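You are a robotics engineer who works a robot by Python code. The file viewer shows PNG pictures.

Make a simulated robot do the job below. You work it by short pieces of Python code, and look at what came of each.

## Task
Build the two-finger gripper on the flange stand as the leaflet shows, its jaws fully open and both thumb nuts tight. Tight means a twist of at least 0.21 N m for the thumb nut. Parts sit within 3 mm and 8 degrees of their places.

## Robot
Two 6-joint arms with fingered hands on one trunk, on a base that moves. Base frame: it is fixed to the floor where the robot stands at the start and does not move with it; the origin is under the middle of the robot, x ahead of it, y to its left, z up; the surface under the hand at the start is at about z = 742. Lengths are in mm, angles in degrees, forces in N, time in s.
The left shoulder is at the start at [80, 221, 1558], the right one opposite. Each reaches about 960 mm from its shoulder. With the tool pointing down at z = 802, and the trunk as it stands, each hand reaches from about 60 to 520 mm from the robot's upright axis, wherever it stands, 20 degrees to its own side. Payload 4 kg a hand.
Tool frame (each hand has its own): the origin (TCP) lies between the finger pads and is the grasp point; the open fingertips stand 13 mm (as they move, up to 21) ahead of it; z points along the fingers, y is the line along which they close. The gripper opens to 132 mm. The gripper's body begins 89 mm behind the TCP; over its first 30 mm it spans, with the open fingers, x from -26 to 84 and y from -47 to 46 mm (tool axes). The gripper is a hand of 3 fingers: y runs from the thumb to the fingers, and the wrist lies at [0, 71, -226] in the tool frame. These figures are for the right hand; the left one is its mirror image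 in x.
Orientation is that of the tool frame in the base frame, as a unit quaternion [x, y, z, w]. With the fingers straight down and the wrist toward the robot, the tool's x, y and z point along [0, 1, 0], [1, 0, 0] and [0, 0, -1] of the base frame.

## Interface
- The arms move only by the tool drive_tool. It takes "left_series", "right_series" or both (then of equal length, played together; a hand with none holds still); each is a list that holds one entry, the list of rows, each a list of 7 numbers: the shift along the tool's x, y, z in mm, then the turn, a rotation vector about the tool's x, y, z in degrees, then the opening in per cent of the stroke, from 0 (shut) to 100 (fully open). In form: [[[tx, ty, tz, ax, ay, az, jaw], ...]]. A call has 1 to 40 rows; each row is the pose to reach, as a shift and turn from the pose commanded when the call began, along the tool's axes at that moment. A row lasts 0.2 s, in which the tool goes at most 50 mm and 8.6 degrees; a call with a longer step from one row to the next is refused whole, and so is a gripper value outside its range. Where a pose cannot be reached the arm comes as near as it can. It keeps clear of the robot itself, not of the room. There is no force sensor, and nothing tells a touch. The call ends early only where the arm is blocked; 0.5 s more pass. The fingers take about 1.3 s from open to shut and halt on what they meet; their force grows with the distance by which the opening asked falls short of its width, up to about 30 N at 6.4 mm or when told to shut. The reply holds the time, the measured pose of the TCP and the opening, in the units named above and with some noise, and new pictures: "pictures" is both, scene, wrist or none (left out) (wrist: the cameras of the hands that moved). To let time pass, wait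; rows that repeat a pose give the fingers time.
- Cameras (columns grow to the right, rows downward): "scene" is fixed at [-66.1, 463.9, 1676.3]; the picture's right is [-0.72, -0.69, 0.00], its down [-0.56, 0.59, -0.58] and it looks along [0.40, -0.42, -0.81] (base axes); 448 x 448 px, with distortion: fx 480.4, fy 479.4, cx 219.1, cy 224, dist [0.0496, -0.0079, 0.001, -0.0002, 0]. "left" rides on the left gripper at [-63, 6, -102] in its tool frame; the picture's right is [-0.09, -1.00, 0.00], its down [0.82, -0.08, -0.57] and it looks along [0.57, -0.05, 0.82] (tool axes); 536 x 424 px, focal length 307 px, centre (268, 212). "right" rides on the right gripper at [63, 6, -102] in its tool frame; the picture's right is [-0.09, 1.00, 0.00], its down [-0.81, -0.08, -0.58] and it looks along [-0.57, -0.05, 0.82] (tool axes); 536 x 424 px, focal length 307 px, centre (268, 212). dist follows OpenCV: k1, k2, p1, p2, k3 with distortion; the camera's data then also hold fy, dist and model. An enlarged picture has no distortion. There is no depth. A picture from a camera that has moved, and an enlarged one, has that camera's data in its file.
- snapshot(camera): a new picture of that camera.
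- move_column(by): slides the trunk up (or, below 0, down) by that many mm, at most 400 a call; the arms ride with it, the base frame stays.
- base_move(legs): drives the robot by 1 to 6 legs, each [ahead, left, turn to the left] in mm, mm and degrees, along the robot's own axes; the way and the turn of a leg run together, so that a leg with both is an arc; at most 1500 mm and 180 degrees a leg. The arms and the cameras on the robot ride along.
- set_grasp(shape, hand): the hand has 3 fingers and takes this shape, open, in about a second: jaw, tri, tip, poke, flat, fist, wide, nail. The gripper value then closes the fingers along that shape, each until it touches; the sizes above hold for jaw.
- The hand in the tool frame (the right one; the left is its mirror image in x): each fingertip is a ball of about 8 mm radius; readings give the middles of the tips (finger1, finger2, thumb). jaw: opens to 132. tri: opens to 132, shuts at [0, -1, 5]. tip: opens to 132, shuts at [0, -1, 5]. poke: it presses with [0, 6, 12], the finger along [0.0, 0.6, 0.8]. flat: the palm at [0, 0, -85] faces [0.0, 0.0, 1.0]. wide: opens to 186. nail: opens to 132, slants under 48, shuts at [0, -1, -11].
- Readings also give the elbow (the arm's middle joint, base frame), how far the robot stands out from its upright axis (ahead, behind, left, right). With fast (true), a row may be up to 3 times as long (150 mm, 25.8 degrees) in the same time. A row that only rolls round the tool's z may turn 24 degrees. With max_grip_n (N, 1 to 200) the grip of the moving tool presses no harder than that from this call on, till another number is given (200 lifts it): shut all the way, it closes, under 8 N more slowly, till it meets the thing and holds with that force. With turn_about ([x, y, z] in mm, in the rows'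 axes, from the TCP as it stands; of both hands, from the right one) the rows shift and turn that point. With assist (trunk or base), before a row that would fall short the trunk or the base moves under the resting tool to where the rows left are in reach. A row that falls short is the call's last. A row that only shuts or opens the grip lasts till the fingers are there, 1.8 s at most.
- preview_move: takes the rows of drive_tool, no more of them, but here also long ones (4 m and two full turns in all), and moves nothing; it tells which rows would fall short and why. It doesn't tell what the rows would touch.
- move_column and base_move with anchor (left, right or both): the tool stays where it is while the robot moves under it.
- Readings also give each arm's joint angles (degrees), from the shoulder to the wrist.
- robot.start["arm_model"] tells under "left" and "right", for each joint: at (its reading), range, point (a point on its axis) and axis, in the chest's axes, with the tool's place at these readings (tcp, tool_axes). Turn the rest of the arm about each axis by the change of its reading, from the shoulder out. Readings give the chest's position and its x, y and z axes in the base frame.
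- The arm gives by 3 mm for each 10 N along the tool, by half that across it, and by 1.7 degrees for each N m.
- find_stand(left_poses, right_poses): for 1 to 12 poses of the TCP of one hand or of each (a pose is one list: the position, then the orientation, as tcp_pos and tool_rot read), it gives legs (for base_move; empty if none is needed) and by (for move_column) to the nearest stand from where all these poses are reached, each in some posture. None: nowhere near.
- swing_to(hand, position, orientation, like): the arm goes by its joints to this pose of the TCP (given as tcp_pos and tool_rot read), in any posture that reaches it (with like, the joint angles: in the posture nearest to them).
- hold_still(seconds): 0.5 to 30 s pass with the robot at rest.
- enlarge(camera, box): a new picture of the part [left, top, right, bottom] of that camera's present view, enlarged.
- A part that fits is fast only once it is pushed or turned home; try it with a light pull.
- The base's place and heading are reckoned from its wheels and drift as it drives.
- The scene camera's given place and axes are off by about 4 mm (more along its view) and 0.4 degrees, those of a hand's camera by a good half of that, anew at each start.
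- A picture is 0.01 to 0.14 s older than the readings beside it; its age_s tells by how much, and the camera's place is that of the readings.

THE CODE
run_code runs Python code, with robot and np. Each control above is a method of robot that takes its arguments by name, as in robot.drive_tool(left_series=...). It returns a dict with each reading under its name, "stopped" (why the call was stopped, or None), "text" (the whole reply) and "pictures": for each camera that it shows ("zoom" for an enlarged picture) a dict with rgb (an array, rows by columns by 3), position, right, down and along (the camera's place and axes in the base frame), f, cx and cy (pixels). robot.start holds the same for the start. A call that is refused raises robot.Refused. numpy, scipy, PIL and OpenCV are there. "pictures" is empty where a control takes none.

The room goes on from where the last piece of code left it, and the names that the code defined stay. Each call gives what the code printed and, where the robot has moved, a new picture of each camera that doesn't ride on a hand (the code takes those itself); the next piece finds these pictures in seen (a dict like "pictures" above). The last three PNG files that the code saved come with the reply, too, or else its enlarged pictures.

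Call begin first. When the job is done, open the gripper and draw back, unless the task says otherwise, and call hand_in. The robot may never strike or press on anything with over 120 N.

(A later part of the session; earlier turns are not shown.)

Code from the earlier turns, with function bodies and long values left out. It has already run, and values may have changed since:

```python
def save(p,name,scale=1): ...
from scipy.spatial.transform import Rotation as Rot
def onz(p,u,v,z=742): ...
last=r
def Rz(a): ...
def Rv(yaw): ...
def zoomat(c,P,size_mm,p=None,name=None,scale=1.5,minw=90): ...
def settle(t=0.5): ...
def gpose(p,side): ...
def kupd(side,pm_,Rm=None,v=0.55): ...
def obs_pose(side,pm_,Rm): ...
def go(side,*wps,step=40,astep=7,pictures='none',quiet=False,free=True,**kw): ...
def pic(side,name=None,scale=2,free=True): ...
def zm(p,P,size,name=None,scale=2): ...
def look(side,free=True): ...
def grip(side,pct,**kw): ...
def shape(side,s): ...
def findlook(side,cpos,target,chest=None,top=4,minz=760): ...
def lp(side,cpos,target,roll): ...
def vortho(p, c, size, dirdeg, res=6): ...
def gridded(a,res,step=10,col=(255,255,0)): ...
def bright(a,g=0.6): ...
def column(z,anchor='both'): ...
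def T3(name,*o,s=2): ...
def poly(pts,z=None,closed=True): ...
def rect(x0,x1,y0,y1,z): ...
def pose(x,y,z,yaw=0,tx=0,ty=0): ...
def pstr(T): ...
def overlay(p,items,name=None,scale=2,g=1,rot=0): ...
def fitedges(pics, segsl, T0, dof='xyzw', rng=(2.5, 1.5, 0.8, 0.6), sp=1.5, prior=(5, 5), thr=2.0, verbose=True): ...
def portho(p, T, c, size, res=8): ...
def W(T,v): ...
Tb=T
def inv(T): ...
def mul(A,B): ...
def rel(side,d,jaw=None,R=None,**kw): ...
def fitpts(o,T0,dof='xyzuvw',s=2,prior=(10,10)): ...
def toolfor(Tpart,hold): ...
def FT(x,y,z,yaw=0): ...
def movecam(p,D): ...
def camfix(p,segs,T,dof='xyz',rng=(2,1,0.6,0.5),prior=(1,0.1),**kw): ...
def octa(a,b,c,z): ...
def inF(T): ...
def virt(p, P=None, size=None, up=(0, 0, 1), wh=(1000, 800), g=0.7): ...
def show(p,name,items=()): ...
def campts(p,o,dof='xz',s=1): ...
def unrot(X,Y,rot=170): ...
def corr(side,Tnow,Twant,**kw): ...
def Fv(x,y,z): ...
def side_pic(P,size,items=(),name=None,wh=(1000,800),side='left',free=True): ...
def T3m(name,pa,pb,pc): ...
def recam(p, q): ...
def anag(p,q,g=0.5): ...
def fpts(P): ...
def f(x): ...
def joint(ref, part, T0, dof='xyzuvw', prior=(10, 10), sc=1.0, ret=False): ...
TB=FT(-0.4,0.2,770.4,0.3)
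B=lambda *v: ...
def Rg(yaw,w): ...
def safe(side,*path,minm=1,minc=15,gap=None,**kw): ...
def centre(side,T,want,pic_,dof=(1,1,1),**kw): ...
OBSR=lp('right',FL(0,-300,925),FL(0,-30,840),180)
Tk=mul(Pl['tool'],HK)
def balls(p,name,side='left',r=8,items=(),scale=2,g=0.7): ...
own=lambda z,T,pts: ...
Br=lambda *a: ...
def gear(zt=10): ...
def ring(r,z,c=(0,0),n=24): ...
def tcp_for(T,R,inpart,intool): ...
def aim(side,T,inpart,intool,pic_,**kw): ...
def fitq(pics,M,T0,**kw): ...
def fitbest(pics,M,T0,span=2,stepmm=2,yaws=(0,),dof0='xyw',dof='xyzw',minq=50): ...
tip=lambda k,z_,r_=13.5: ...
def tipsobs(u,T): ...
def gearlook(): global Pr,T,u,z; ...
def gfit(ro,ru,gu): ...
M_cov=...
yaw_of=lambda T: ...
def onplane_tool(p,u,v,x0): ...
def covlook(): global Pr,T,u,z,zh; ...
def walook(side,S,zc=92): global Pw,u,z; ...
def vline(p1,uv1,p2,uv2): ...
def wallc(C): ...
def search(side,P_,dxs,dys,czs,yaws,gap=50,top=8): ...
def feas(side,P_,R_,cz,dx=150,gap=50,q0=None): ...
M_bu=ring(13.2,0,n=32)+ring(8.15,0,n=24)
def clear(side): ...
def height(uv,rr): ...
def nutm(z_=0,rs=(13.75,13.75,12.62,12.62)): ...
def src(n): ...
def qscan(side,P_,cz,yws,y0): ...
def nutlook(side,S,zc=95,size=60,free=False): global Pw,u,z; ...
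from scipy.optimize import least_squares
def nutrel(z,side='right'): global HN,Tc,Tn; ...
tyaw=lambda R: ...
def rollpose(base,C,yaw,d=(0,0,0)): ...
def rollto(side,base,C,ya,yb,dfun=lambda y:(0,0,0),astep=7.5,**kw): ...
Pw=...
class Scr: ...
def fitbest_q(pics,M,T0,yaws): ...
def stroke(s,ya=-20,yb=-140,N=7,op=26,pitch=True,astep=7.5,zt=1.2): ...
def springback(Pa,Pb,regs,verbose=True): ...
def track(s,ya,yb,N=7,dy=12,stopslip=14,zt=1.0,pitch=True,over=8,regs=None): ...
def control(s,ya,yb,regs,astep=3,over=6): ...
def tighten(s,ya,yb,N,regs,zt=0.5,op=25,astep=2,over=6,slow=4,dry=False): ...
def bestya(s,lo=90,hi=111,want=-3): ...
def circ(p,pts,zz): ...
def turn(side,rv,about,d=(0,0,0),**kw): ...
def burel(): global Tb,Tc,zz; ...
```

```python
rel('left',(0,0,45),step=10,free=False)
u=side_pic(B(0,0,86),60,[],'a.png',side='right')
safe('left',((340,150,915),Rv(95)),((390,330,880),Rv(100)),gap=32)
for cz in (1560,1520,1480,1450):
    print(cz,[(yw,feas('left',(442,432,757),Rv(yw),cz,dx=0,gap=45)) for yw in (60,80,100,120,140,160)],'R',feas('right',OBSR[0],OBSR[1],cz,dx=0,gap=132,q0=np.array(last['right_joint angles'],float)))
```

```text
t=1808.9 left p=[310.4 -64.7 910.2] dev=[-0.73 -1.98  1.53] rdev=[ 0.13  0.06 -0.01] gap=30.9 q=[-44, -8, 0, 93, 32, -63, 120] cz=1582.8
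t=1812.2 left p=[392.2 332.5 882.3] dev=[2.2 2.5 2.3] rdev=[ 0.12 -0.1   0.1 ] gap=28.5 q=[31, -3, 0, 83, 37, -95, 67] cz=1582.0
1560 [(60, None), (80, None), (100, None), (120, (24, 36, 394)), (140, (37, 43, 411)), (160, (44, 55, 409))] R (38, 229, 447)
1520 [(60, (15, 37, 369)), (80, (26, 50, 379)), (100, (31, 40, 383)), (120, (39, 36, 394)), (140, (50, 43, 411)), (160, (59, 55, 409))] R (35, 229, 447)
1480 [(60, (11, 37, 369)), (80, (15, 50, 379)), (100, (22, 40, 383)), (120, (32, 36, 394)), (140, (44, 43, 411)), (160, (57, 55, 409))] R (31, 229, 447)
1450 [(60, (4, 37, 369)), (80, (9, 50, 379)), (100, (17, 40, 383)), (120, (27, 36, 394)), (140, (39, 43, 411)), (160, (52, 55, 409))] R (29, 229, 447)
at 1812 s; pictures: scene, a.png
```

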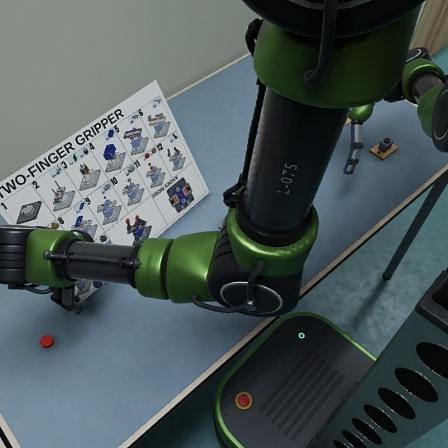

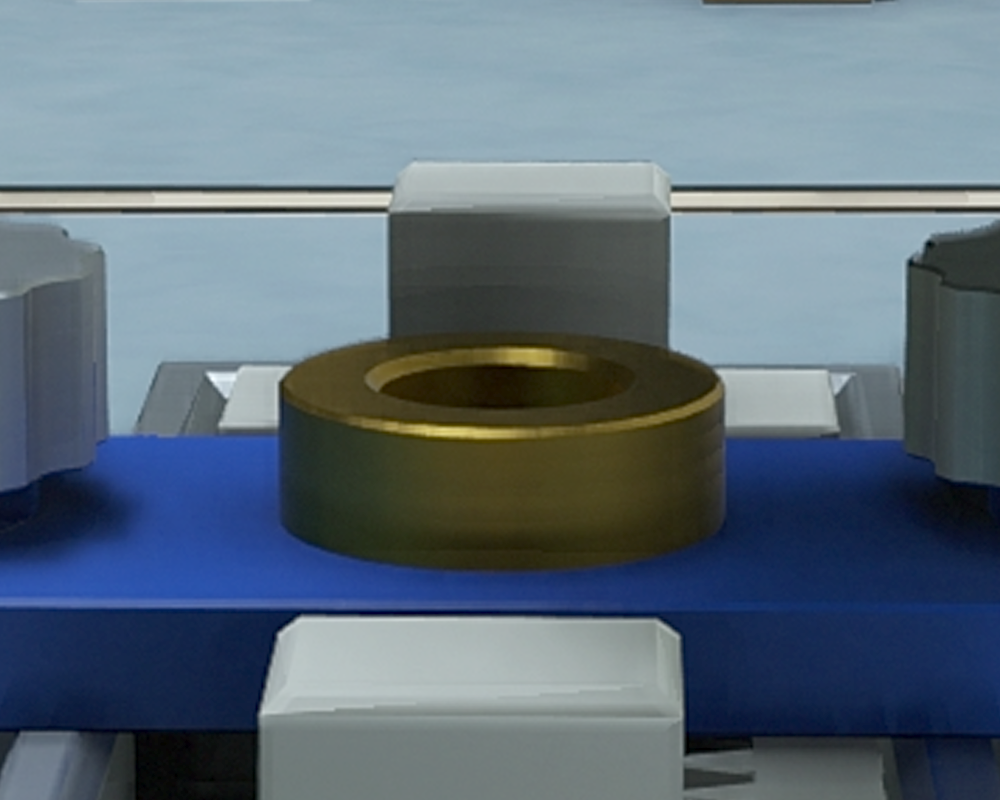

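```python
column(1520); grip('left',33)
Rc_=Rg(125,28)
safe('left',((425,410,850),Rc_),((440,430,800),Rc_),gap=44,step=25)
Pl=look('left'); z1=zm(Pl,np.array([442,432,752.]),70); save(z1,'a.png',2)
zs=zoomat('scene',np.array([442,432,750.]),70,None,'b.png',2)
```

```text
column [4.1, 1.9, 1533.2] None []
t=1814.2 left p=[392.  332.3 882.2] dev=[2.  2.3 2.2] rdev=[ 0.24 -0.09  0.1 ] gap=28.5 q=[31, -5, 0, 93, 38, -102, 72] cz=1533.2
t=1814.2 right p=[ 294.8 -251.8  884.6] dev=[-1.01  1.08  0.93] rdev=[-0.05 -0.01  0.09] gap=131.5 q=[53, -23, 0, 100, 56, -80, 128] cz=1533.2
 grip 33 gap 42.5 [[-12.2, 29.4, 4.9], [11.5, 29.9, 4.3], [-0.5, -31.3, 5.3]] 
t=1817.3 left p=[442.4 431.6 799.5] dev=[ 2.4  1.6 -0.5] rdev=[-0.05  0.06 -0.19] gap=42.6 q=[39, 10, 0, 62, 38, -78, 76] cz=1533.2
at 1818 s; pictures: scene, a.png, b.png
```

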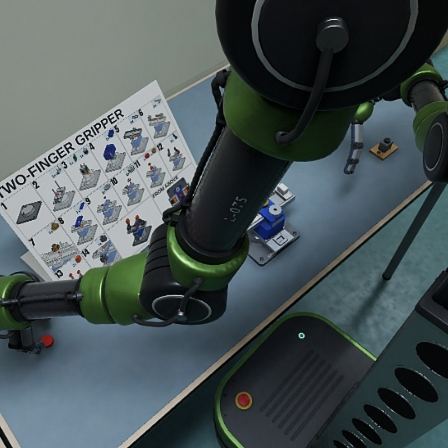

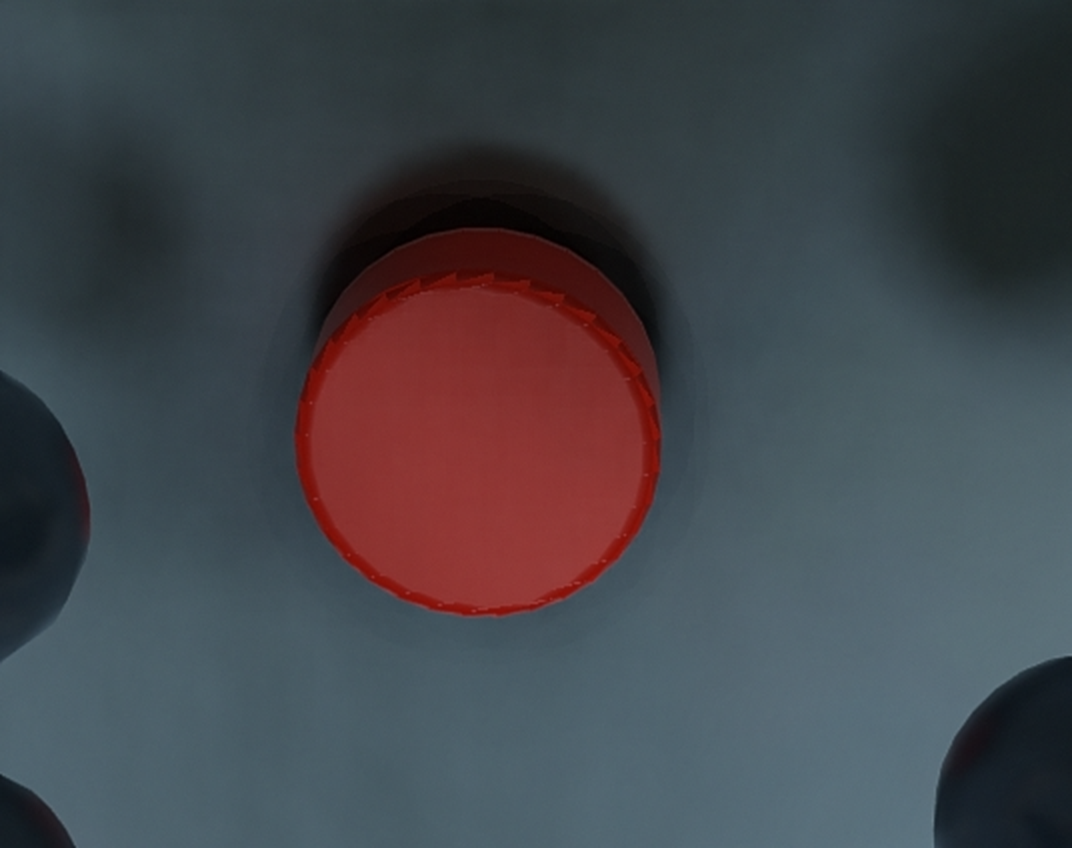

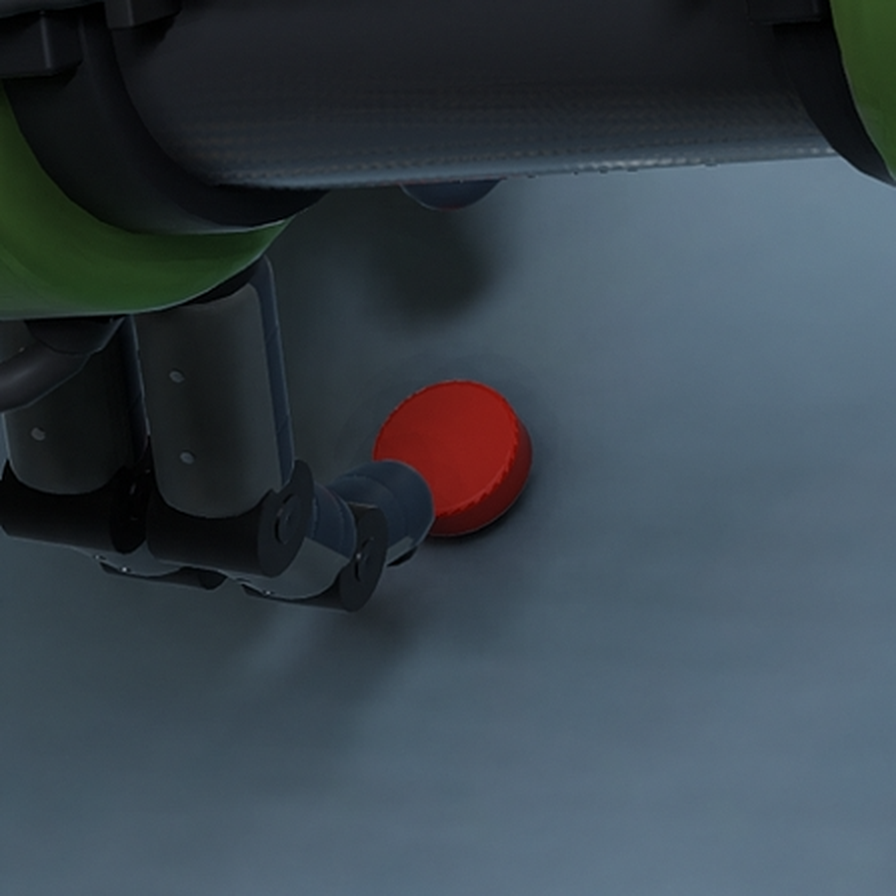

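```python
rel('left',(-35,-30,0),step=20)
Pl=look('left'); z2=zm(Pl,np.array([442,436,752.]),70); save(z2,'a.png',2)
```

```text
t=1818.9 left p=[407.8 400.3 798.2] dev=[ 1.41 -0.05 -1.52] rdev=[ 0.19  0.01 -0.14] gap=42.6 q=[38, 2, 0, 72, 38, -79, 77] cz=1533.2
at 1819 s; pictures: scene, a.png
```

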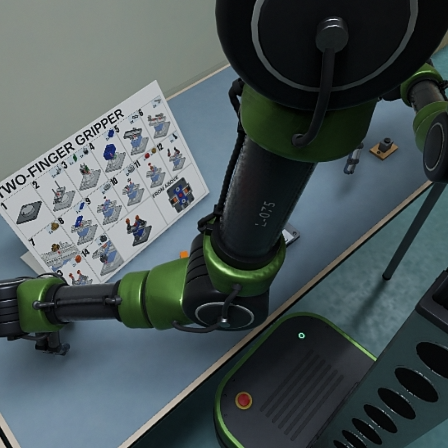

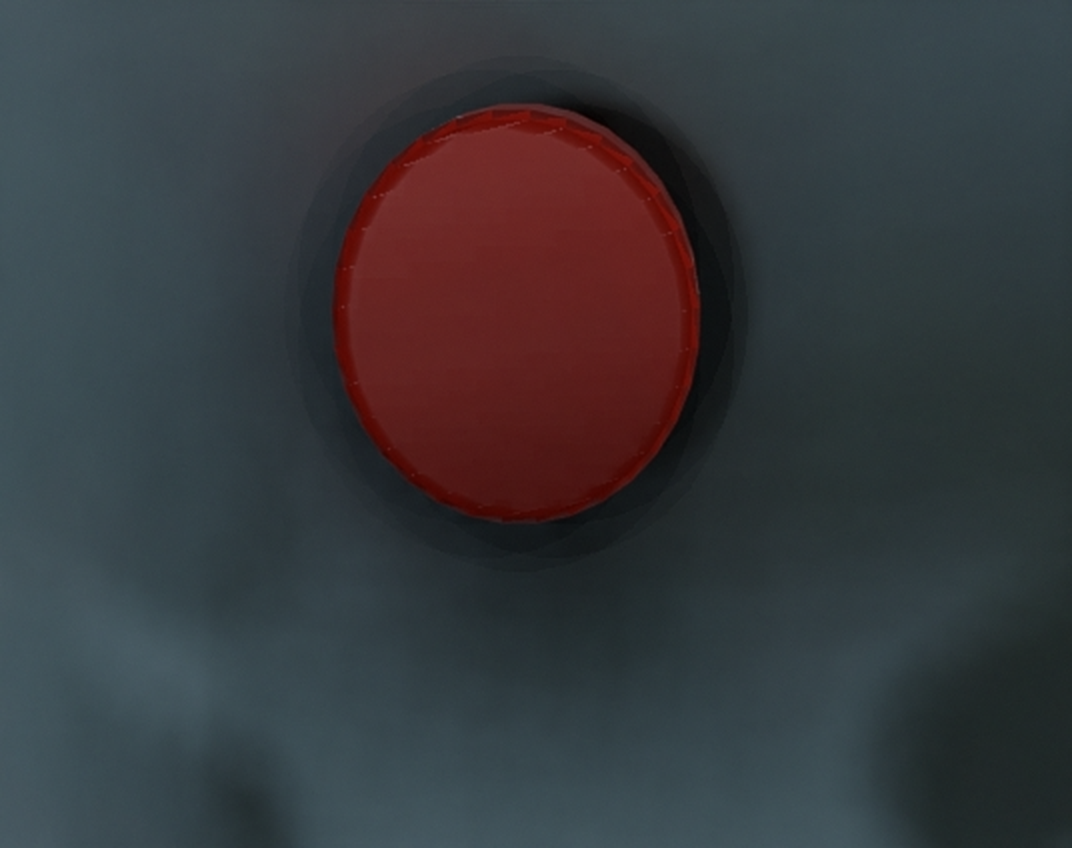

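```python
pa=[(309,440),(647,448),(478,288),(480,607),(360,325),(600,335),(350,552),(610,560)]
pb=[(350,310),(683,315),(520,127),(518,507)]
def circw(p,pts,zz):
    X=np.array([onz(p,a/2,b/2,zz)[:2] for a,b in pts]); o=least_squares(lambda c:np.linalg.norm(X-c[:2],axis=1)-c[2],[*X.mean(0),8]); return o.x
for zz in (750,753,756,759,762): print(zz,circw(z1,pa[:4],zz),circw(z2,pb,zz), circw(z1,[(295,440),(661,445),(480,617),(330,340)],zz-0.8)[2])
```

```text
750 [437.02 433.11  11.34] [438.23 434.66  11.31] 12.31314515660794
753 [438.13 433.81  11.12] [438.63 434.74  11.08] 12.072097757309082
756 [439.23 434.5   10.9 ] [439.04 434.81  10.86] 11.831050358010222
759 [440.34 435.19  10.67] [439.45 434.89  10.64] 11.590002958711386
762 [441.45 435.88  10.45] [439.86 434.96  10.41] 11.348955559412488
at 1819 s; pictures: none, as the robot has not moved
```

```python
M_cap=ring(11.0,0,n=32)+ring(11.9,-0.9,n=32)
TC=pose(439.1,434.6,755.5); Rc_=Rg(125,24)
grip('left',29)
safe('left',((439,433,790),Rc_),(tcp_for(TC,Rc_,(0,0,0),(-0.9,2,12)),Rc_),step=12,gap=40)
Pl=look('left'); z=zm(Pl,TC[0],60); T=fitbest([z],M_cap,TC,dof0='xy',dof='xy',minq=30); print(W(inv(Pl['tool']),T[0]))
aim('left',T,(0,0,0),(-0.8,2,2.6),Pl,step=3)
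Pl=look('left'); z=zm(Pl,TC[0],60); T=fitbest([z],M_cap,T,dof0='xy',dof='xyz',minq=30); print(W(inv(Pl['tool']),T[0]))
balls(z,'a.png','left',items=[(M_cap,T)],g=0.6)
```

```text
grip 29 gap 38.6 [[-12.4, 27.7, 5.1], [12.0, 27.6, 4.4], [0.1, -27.0, 3.9]] 
t=1821.6 left p=[438.6 432.8 771. ] dev=[-1.23  0.82  3.61] rdev=[-0.24 -0.2  -0.2 ] gap=37.5 q=[39, 12, 0, 53, 39, -73, 71] cz=1533.3
best [440.62 435.02 755.5 ] yaw 0.00 tilt(x,y) -0.00,0.00 82.0
[-2.4   0.98 13.04]
t=1823.4 left p=[439.3 433.3 759.5] dev=[-1.87  0.46  1.49] rdev=[-0.17 -0.15 -0.14] gap=37.5 q=[39, 14, 0, 49, 40, -71, 70] cz=1533.3
best [439.85 435.56 754.89] yaw 0.00 tilt(x,y) -0.00,0.00 76.0
[-1.09  2.45  3.8 ]
at 1824 s; pictures: scene, a.png
```

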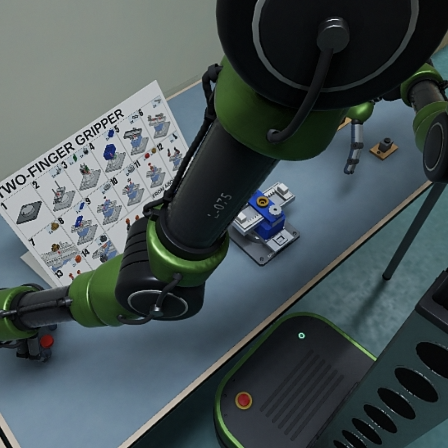

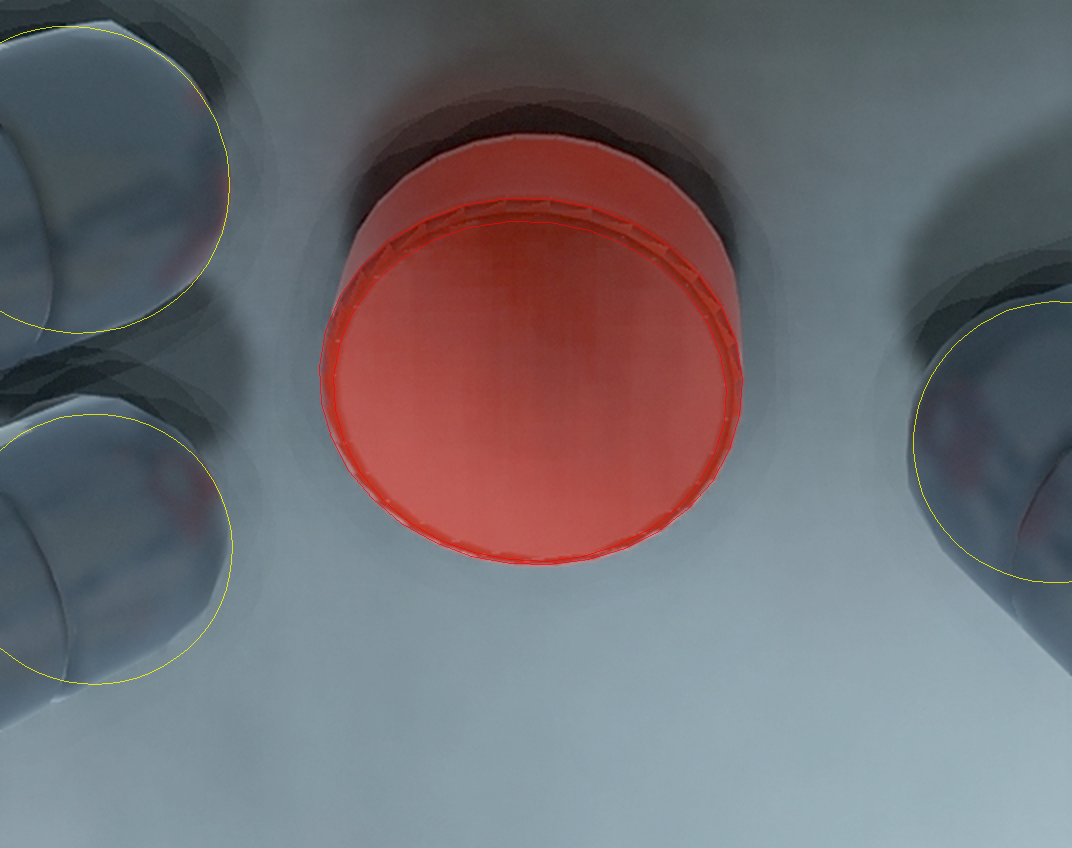

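```python
aim('left',T,(0,0,0),(-1.1,2,1.7),Pl,step=1.5,free=False)
Pl=look('left',False); z=zm(Pl,TC[0],60); T=fitbest([z],M_cap,T,dof0='xy',dof='xyz',minq=30); h=W(inv(Pl['tool']),T[0]); print(h)
assert np.linalg.norm(h-[-1,2,1.7])<1.6
grip('left',0,max_grip_n=7); settle(0.8)
rel('left',(0,0,12),step=3,free=False)
Pl=look('left'); z=zm(Pl,W(Pl['tool'],(0,2,2)),60)
T=fitbest([z],M_cap,(W(Pl['tool'],h),np.eye(3)),span=1.5,stepmm=1.5,dof0='xy',dof='xyz',minq=30); HC=mul(inv(Pl['tool']),T); print(HC[0],last['left_fingertips'],last['left_finger_gap'])
balls(z,'a.png','left',items=[(M_cap,T)],g=0.6)
```

```text
t=1824.5 left p=[441.3 432.  759.1] dev=[ 1.17 -1.24  2.59] rdev=[-0.09 -0.09 -0.09] gap=38.1 q=[39, 14, 0, 48, 40, -71, 69] cz=1533.3
best [440.16 435.52 754.35] yaw 0.00 tilt(x,y) -0.00,0.00 78.0
[-1.38  1.98  1.9 ]
 grip 0 gap 15.8 [[-12.5, 14.4, 5.0], [11.8, 15.3, 4.9], [0.7, -17.4, 3.8]] 
t=1828.7 left p=[439.4 431.7 769.9] dev=[-0.73 -1.54  1.39] rdev=[-0.09 -0.09 -0.09] gap=15.7 q=[39, 12, 0, 53, 40, -73, 71] cz=1533.3
best [440.56 434.77 767.91] yaw 0.00 tilt(x,y) -0.00,0.00 62.0
[-1.47  1.39  0.83] [[-12.5, 14.4, 5.0], [11.8, 15.3, 4.9], [0.0, -18.3, 4.1]] 15.7
at 1829 s; pictures: scene, a.png
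```

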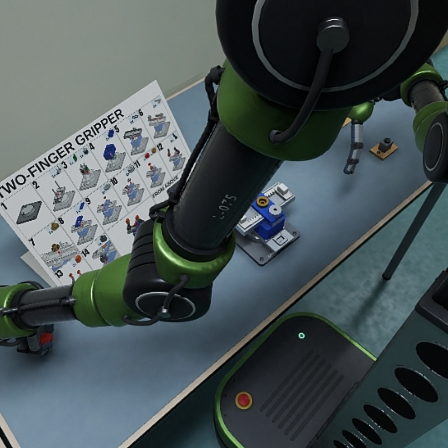

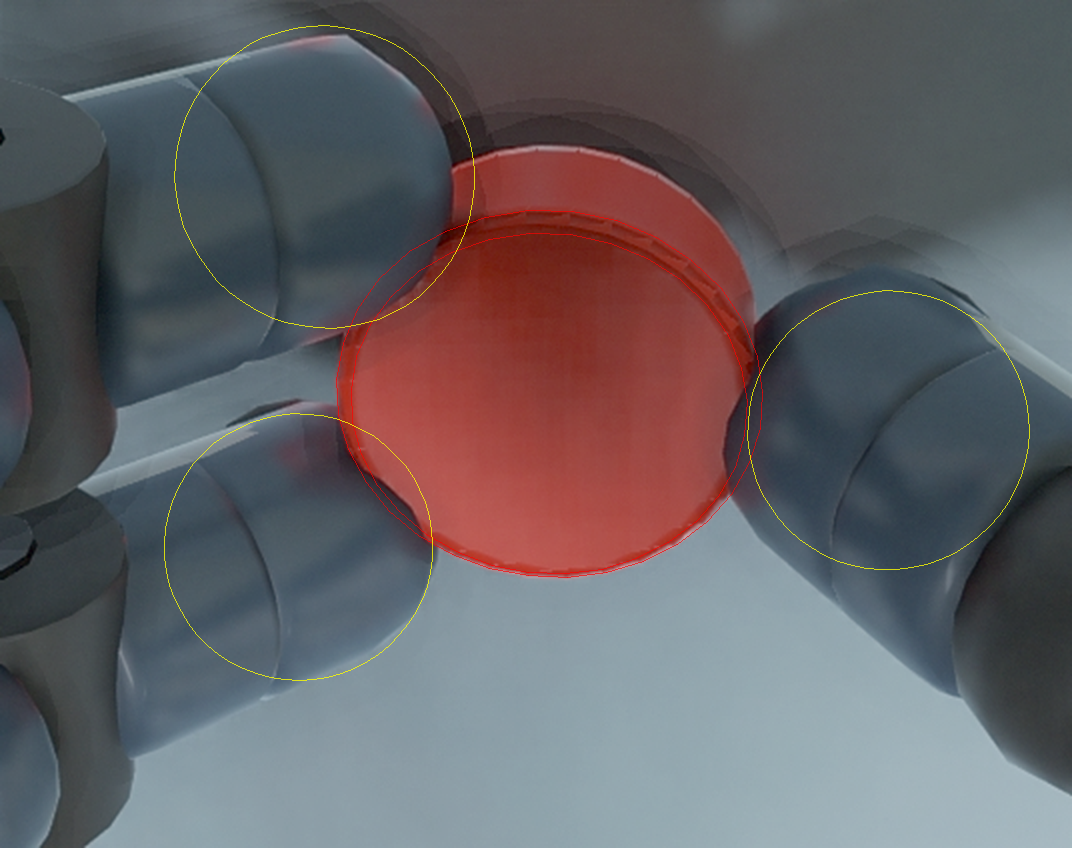

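```python
safe('left',((430,415,850),Rc_),((385,310,900),Rg(105,24)),step=20,gap=20)
column(1590)
Tt=toolfor(pose(*B(0.2,1.5,87.5+14+10),-40),HC); print(tyaw(Tt[1]))
safe('left',((335,130,915),Tt[1]),(Tt[0]+[0,30,18],Tt[1]),(Tt[0]+[0,0,12],Tt[1]),Tt,step=20,gap=20)
nutlook('left',B(0,0,0),97,size=60)
def caprel():
    global Tb,Tk
    Tk=fitbest([z],M_cap,(W(Pw['tool'],HC[0]),np.eye(3)),span=0,dof0='xy',dof='xy',minq=30)
    zz=zm(Pw,W(Pw['tool'],(0,0,12)),110)
    Tc=fitbest([zz],M_cov,pose(311.5,-62.5,848.0,-6.3),span=2,stepmm=1,dof0='xyw',dof='xyzw',minq=10)
    print('hold',W(inv(Pw['tool']),Tk[0]),'peg bottom in cover',W(inv(Tc),W(Tk,(0,0,-14))))
    overlay(zz,[(M_cap,Tk),(M_cov,Tc),(M_bu,(W(Tc,(0,0,9)),np.eye(3)))],'b.png',g=0.6)
caprel()
```

```text
t=1832.2 left p=[383.7 309.7 898.9] dev=[-1.3 -0.3 -1.1] rdev=[0.17 0.12 0.18] gap=17.3 q=[27, -9, 0, 101, 37, -98, 82] cz=1532.5
column [4.3, 1.2, 1586.4] None []
t=1834.1 left p=[385.  308.5 899.3] dev=[ 0.  -1.5 -0.7] rdev=[0.15 0.24 0.18] gap=17.2 q=[27, -8, 0, 91, 36, -91, 77] cz=1586.0
t=1834.1 right p=[ 294.6 -252.   883.7] dev=[-0.32 -0.07 -0.79] rdev=[-0.04 -0.11 -0.13] gap=131.5 q=[53, -20, 0, 88, 58, -75, 121] cz=1586.0
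84.83019764629478
t=1839.4 left p=[309.9 -64.  882.4] dev=[ 0.25  0.17 -0.27] rdev=[-0.03 -0.07  0.12] gap=17.2 q=[-44, -7, 0, 86, 34, -58, 117] cz=1585.9
[[-12.5, 14.4, 5.0], [11.9, 15.7, 5.2], [0.0, -18.3, 4.1]] 17.2
best [311.91 -63.25 879.58] yaw 0.00 tilt(x,y) -0.00,0.00 50.0
best [313.25 -62.28 847.78] yaw -6.34 tilt(x,y) -0.00,0.00 34.0
hold [-1.15  1.15  0.82] peg bottom in cover [-1.22 -1.11 17.79]
at 1840 s; pictures: scene, a.png, b.png
```

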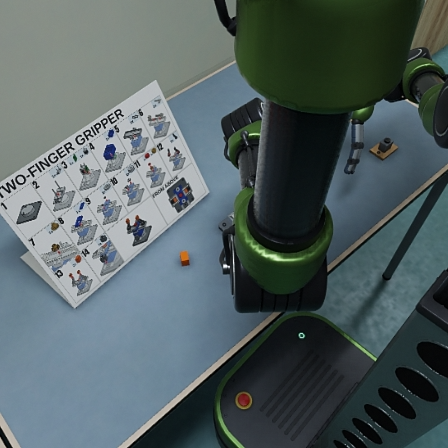

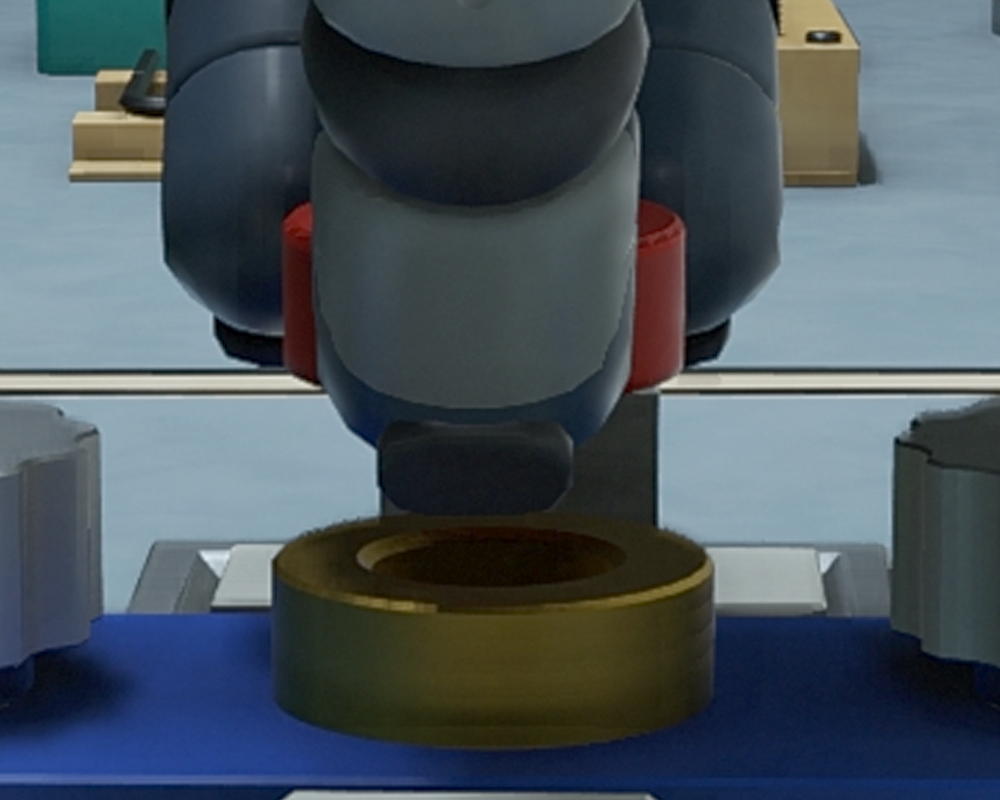

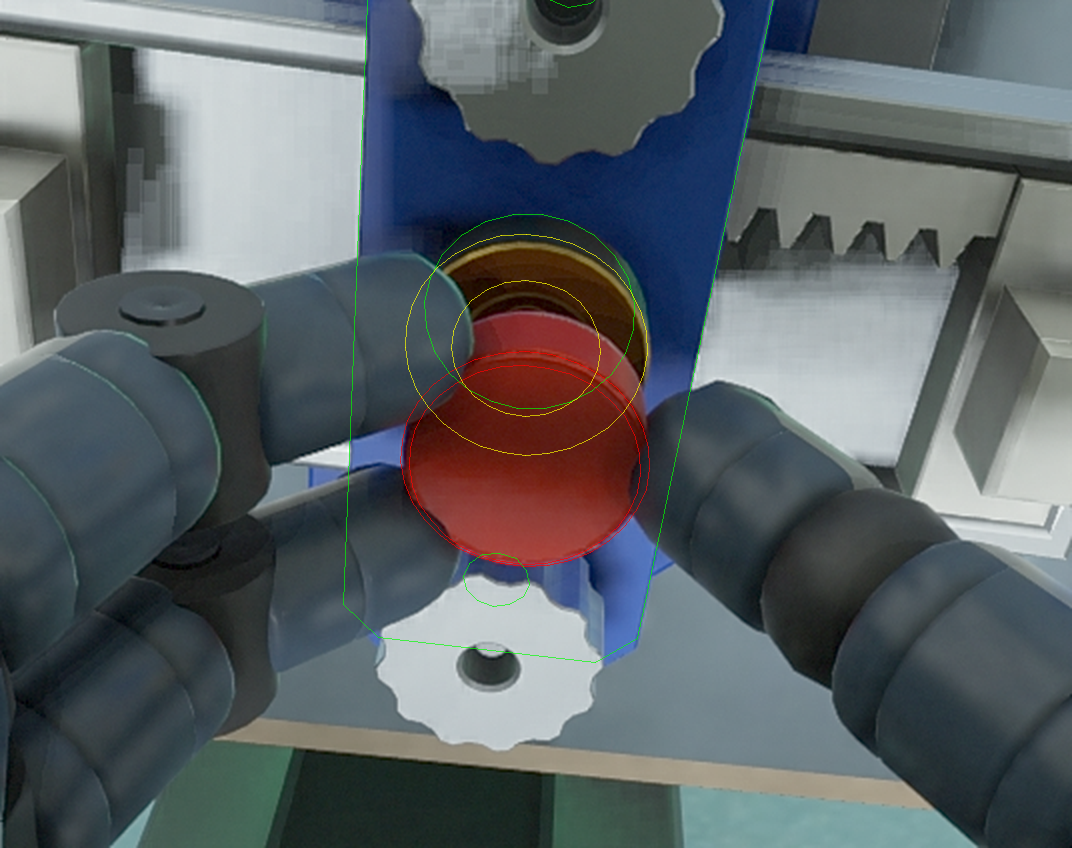

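```python
z=zm(Pw,W(Pw['tool'],(0,0,6)),45)
def arc(r,zz,a0,a1,n=10):
    t=np.radians(np.linspace(a0,a1,n+1)); P=np.c_[r*np.cos(t),r*np.sin(t),np.full(n+1,zz)]; return [(P[i],P[i+1]) for i in range(n)]
M_cap2=M_cap+arc(11.9,-8.6,-75,15)*3
T0=(W(Pw['tool'],HC[0]),np.eye(3))
for tx in (0,-5):
    Tk,q_=fitq([z],M_cap2,(T0[0],Rot.from_euler('x',tx,degrees=True).as_matrix()),dof='xyzuv',rng=(1.2,0.8,0.6,0.5)); print(pstr(Tk),q_,W(inv(Pw['tool']),Tk[0]))
overlay(z,[(M_cap2,Tk)],'a.png',g=0.6); save(z,'b.png',2)
```

```text
[312.97 -63.52 880.58] yaw 0.03 tilt(x,y) 2.72,1.24 73.0 [-2.23  1.01 -0.19]
[312.97 -63.52 880.58] yaw 0.09 tilt(x,y) 2.67,1.28 73.0 [-2.23  1.01 -0.19]
at 1840 s; pictures: a.png, b.png
```

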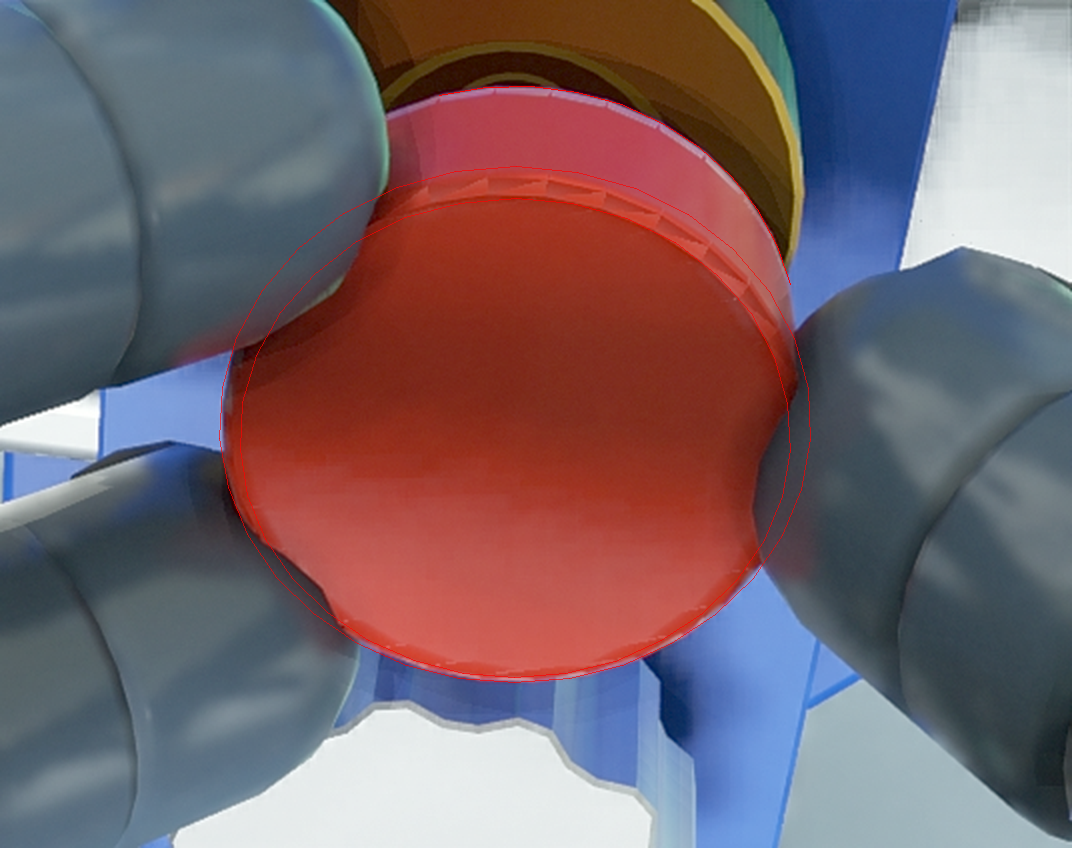

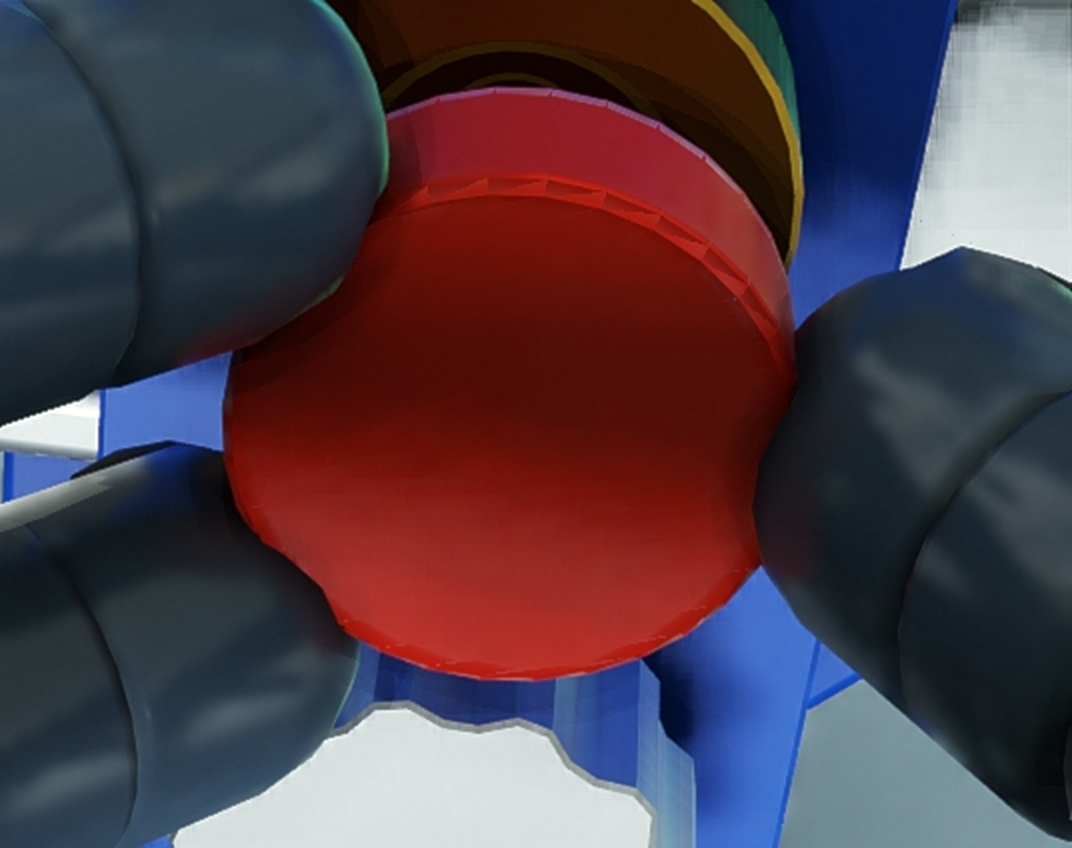

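```python
rel('left',TB[1]@np.array([0.55,0.9,-4.8]),step=1.5,free=False)
nutlook('left',B(0,0,0),97,size=60); caprel()
```

```text
t=1841.5 left p=[311.1 -62.9 878.1] dev=[0.83 0.42 0.23] rdev=[0.2  0.03 0.24] gap=17.2 q=[-44, -7, 0, 86, 34, -58, 116] cz=1585.9
[[-12.5, 14.4, 5.0], [11.9, 15.7, 5.2], [0.0, -18.3, 4.1]] 17.2
best [313.54 -61.6  877.43] yaw 0.00 tilt(x,y) -0.00,0.00 46.0
best [309.46 -62.46 847.59] yaw -6.05 tilt(x,y) -0.00,0.00 34.0
hold [-1.07  1.11  0.82] peg bottom in cover [ 3.96  1.28 15.84]
at 1842 s; pictures: scene, a.png, b.png
```

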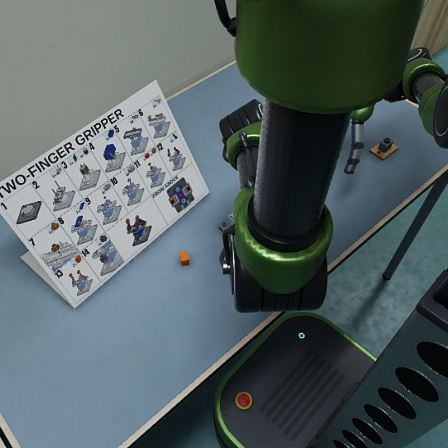

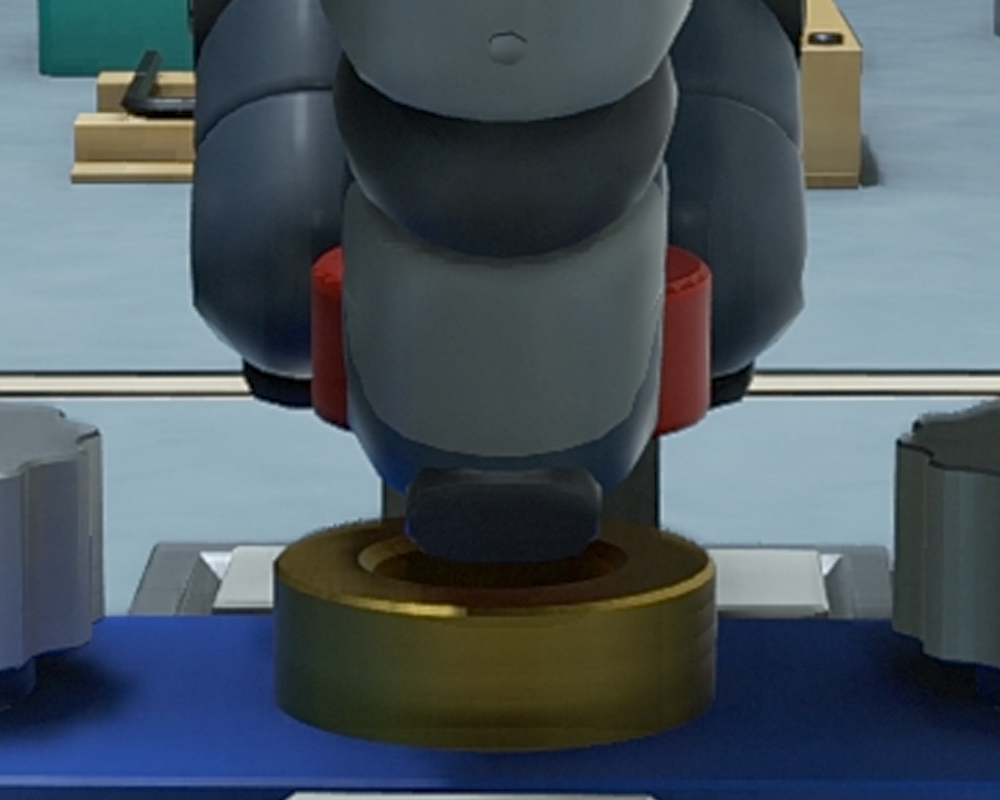

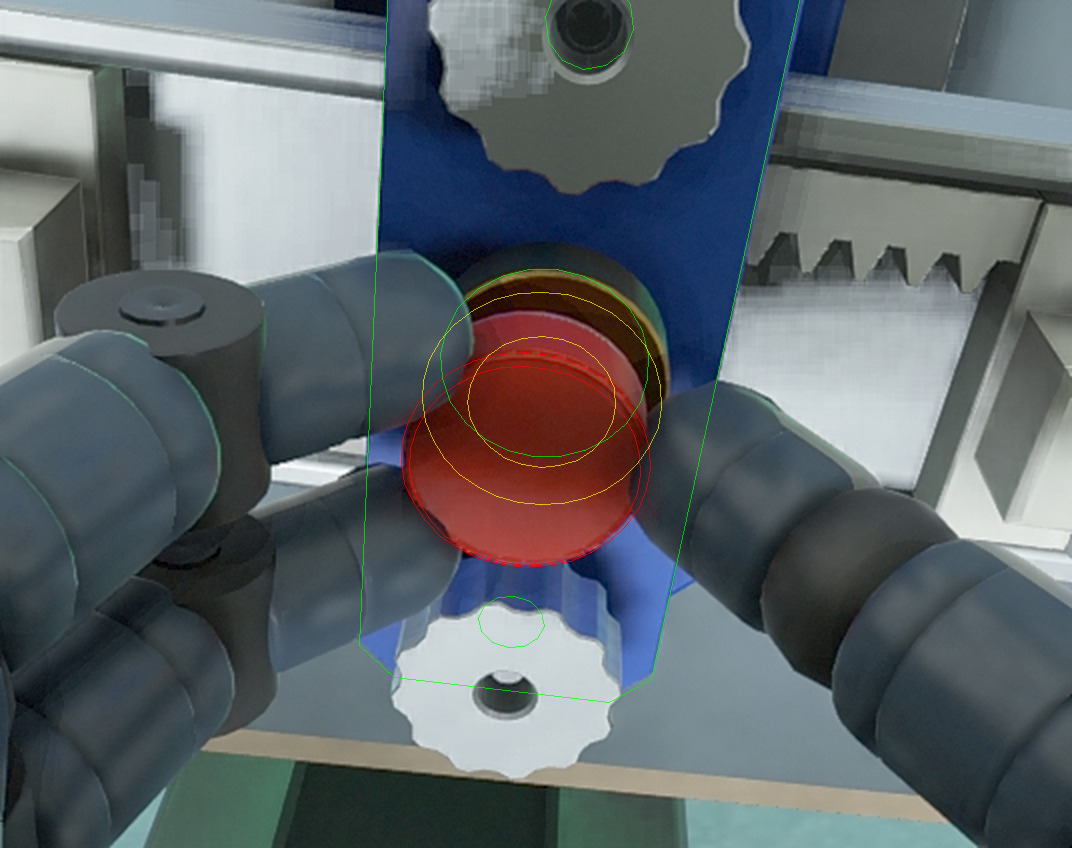

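```python
rel('left',TB[1]@np.array([-0.95,-1.0,-2.0]),step=1.2,free=False)
nutlook('left',B(0,0,0),97,size=60); caprel()
```

```text
t=1843.5 left p=[308.2 -64.2 875.9] dev=[-1.04  0.04  0.03] rdev=[ 0.2  -0.08  0.24] gap=17.2 q=[-44, -6, 0, 85, 34, -58, 116] cz=1585.9
[[-12.5, 14.4, 5.0], [11.9, 15.7, 5.2], [0.0, -18.3, 4.1]] 17.2
best [310.83 -61.6  873.39] yaw 0.00 tilt(x,y) -0.00,0.00 50.0
best [309.26 -61.86 847.08] yaw -6.25 tilt(x,y) -0.00,0.00 33.0
hold [-1.02  1.53  0.84] peg bottom in cover [ 1.53  0.42 12.31]
at 1845 s; pictures: scene, a.png, b.png
```

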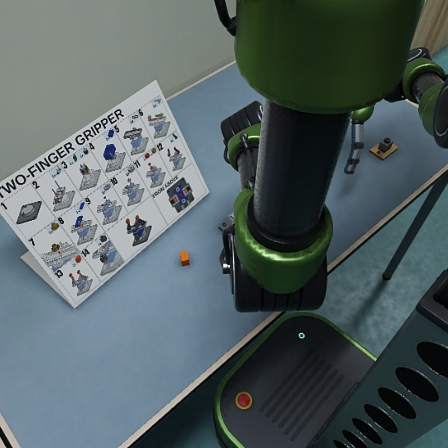

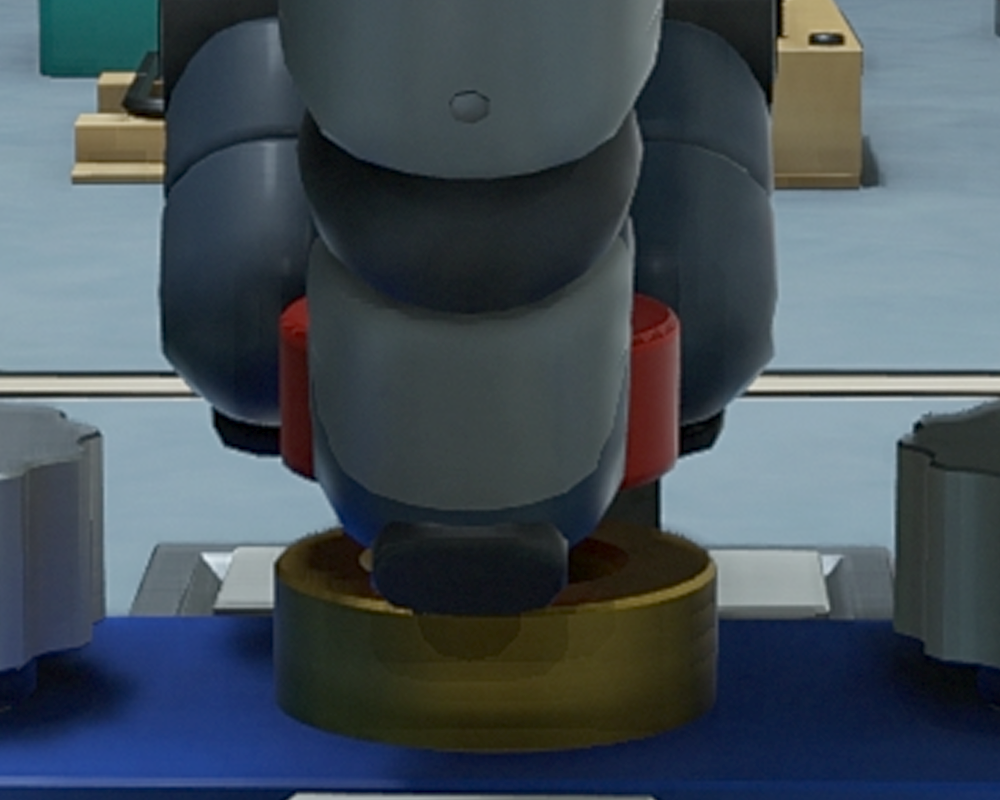

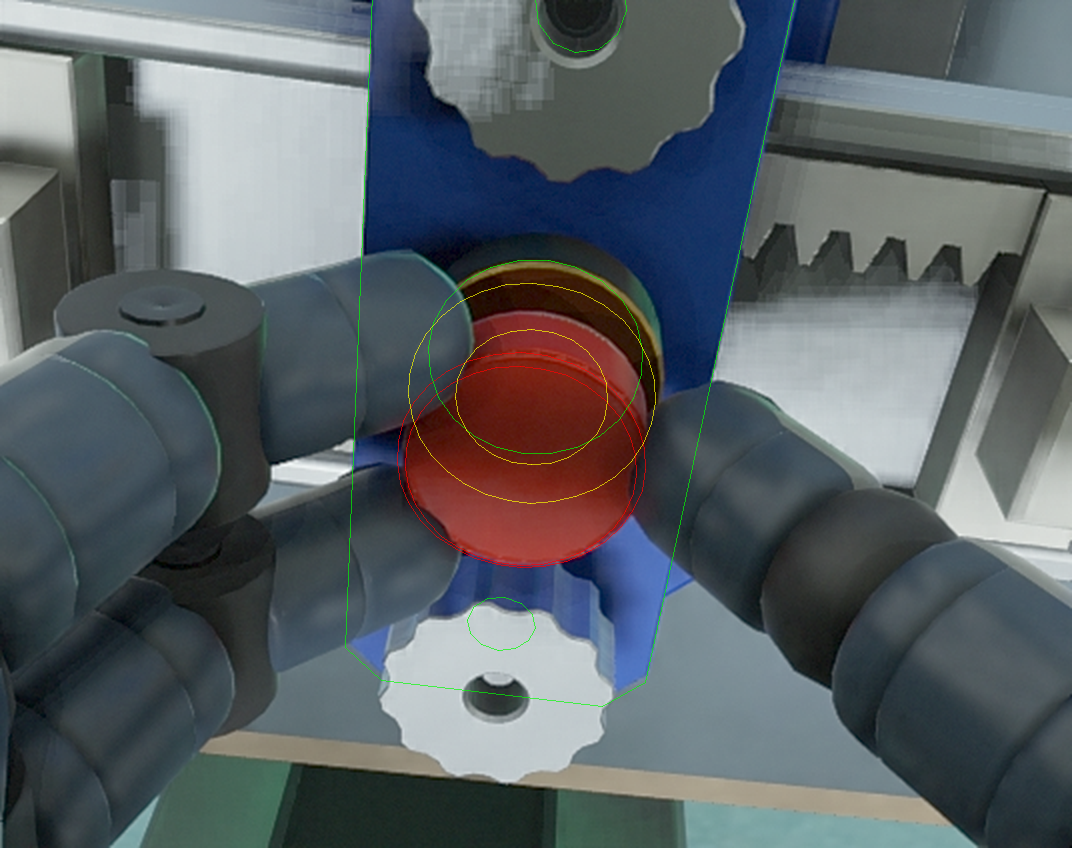

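```python
rel('left',TB[1]@np.array([0.8,-0.1,0]),free=False)
u=side_pic(B(0,0,97),60,[],'a.png',side='right')
```

```text
t=1845.1 left p=[309.1 -64.1 875.5] dev=[-0.93  0.3  -0.37] rdev=[ 0.08 -0.08  0.35] gap=17.2 q=[-44, -6, 0, 85, 34, -58, 116] cz=1585.9
at 1846 s; pictures: scene, a.png
```

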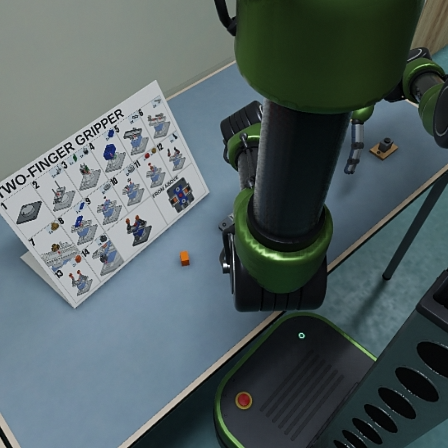

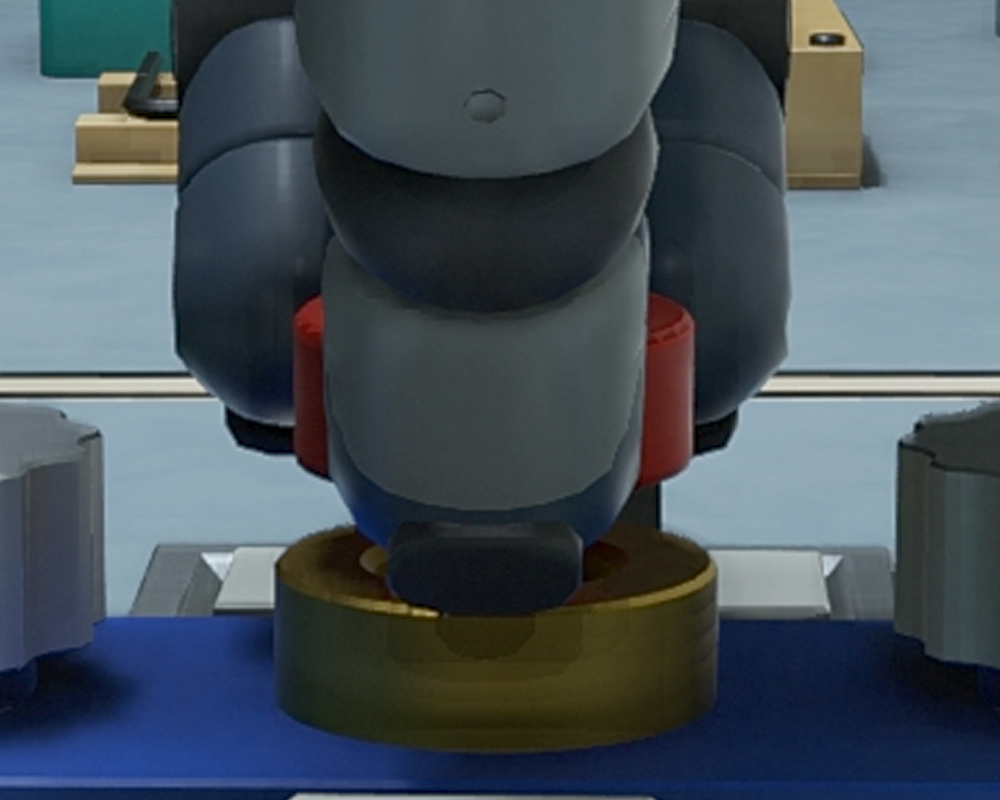

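```python
rel('left',TB[1]@np.array([0.1,0,-4.0]),step=0.7,free=False)
nutlook('left',B(0,0,0),97,size=60)
```

```text
t=1847.0 left p=[309.8 -64.2 872.3] dev=[-0.33  0.21  0.43] rdev=[ 0.08 -0.08  0.35] gap=17.2 q=[-44, -6, 0, 84, 34, -57, 116] cz=1585.9
[[-12.5, 14.4, 5.0], [12.4, 14.5, 4.8], [0.0, -18.3, 4.1]] 17.2
at 1848 s; pictures: scene, b.png, a.png
```

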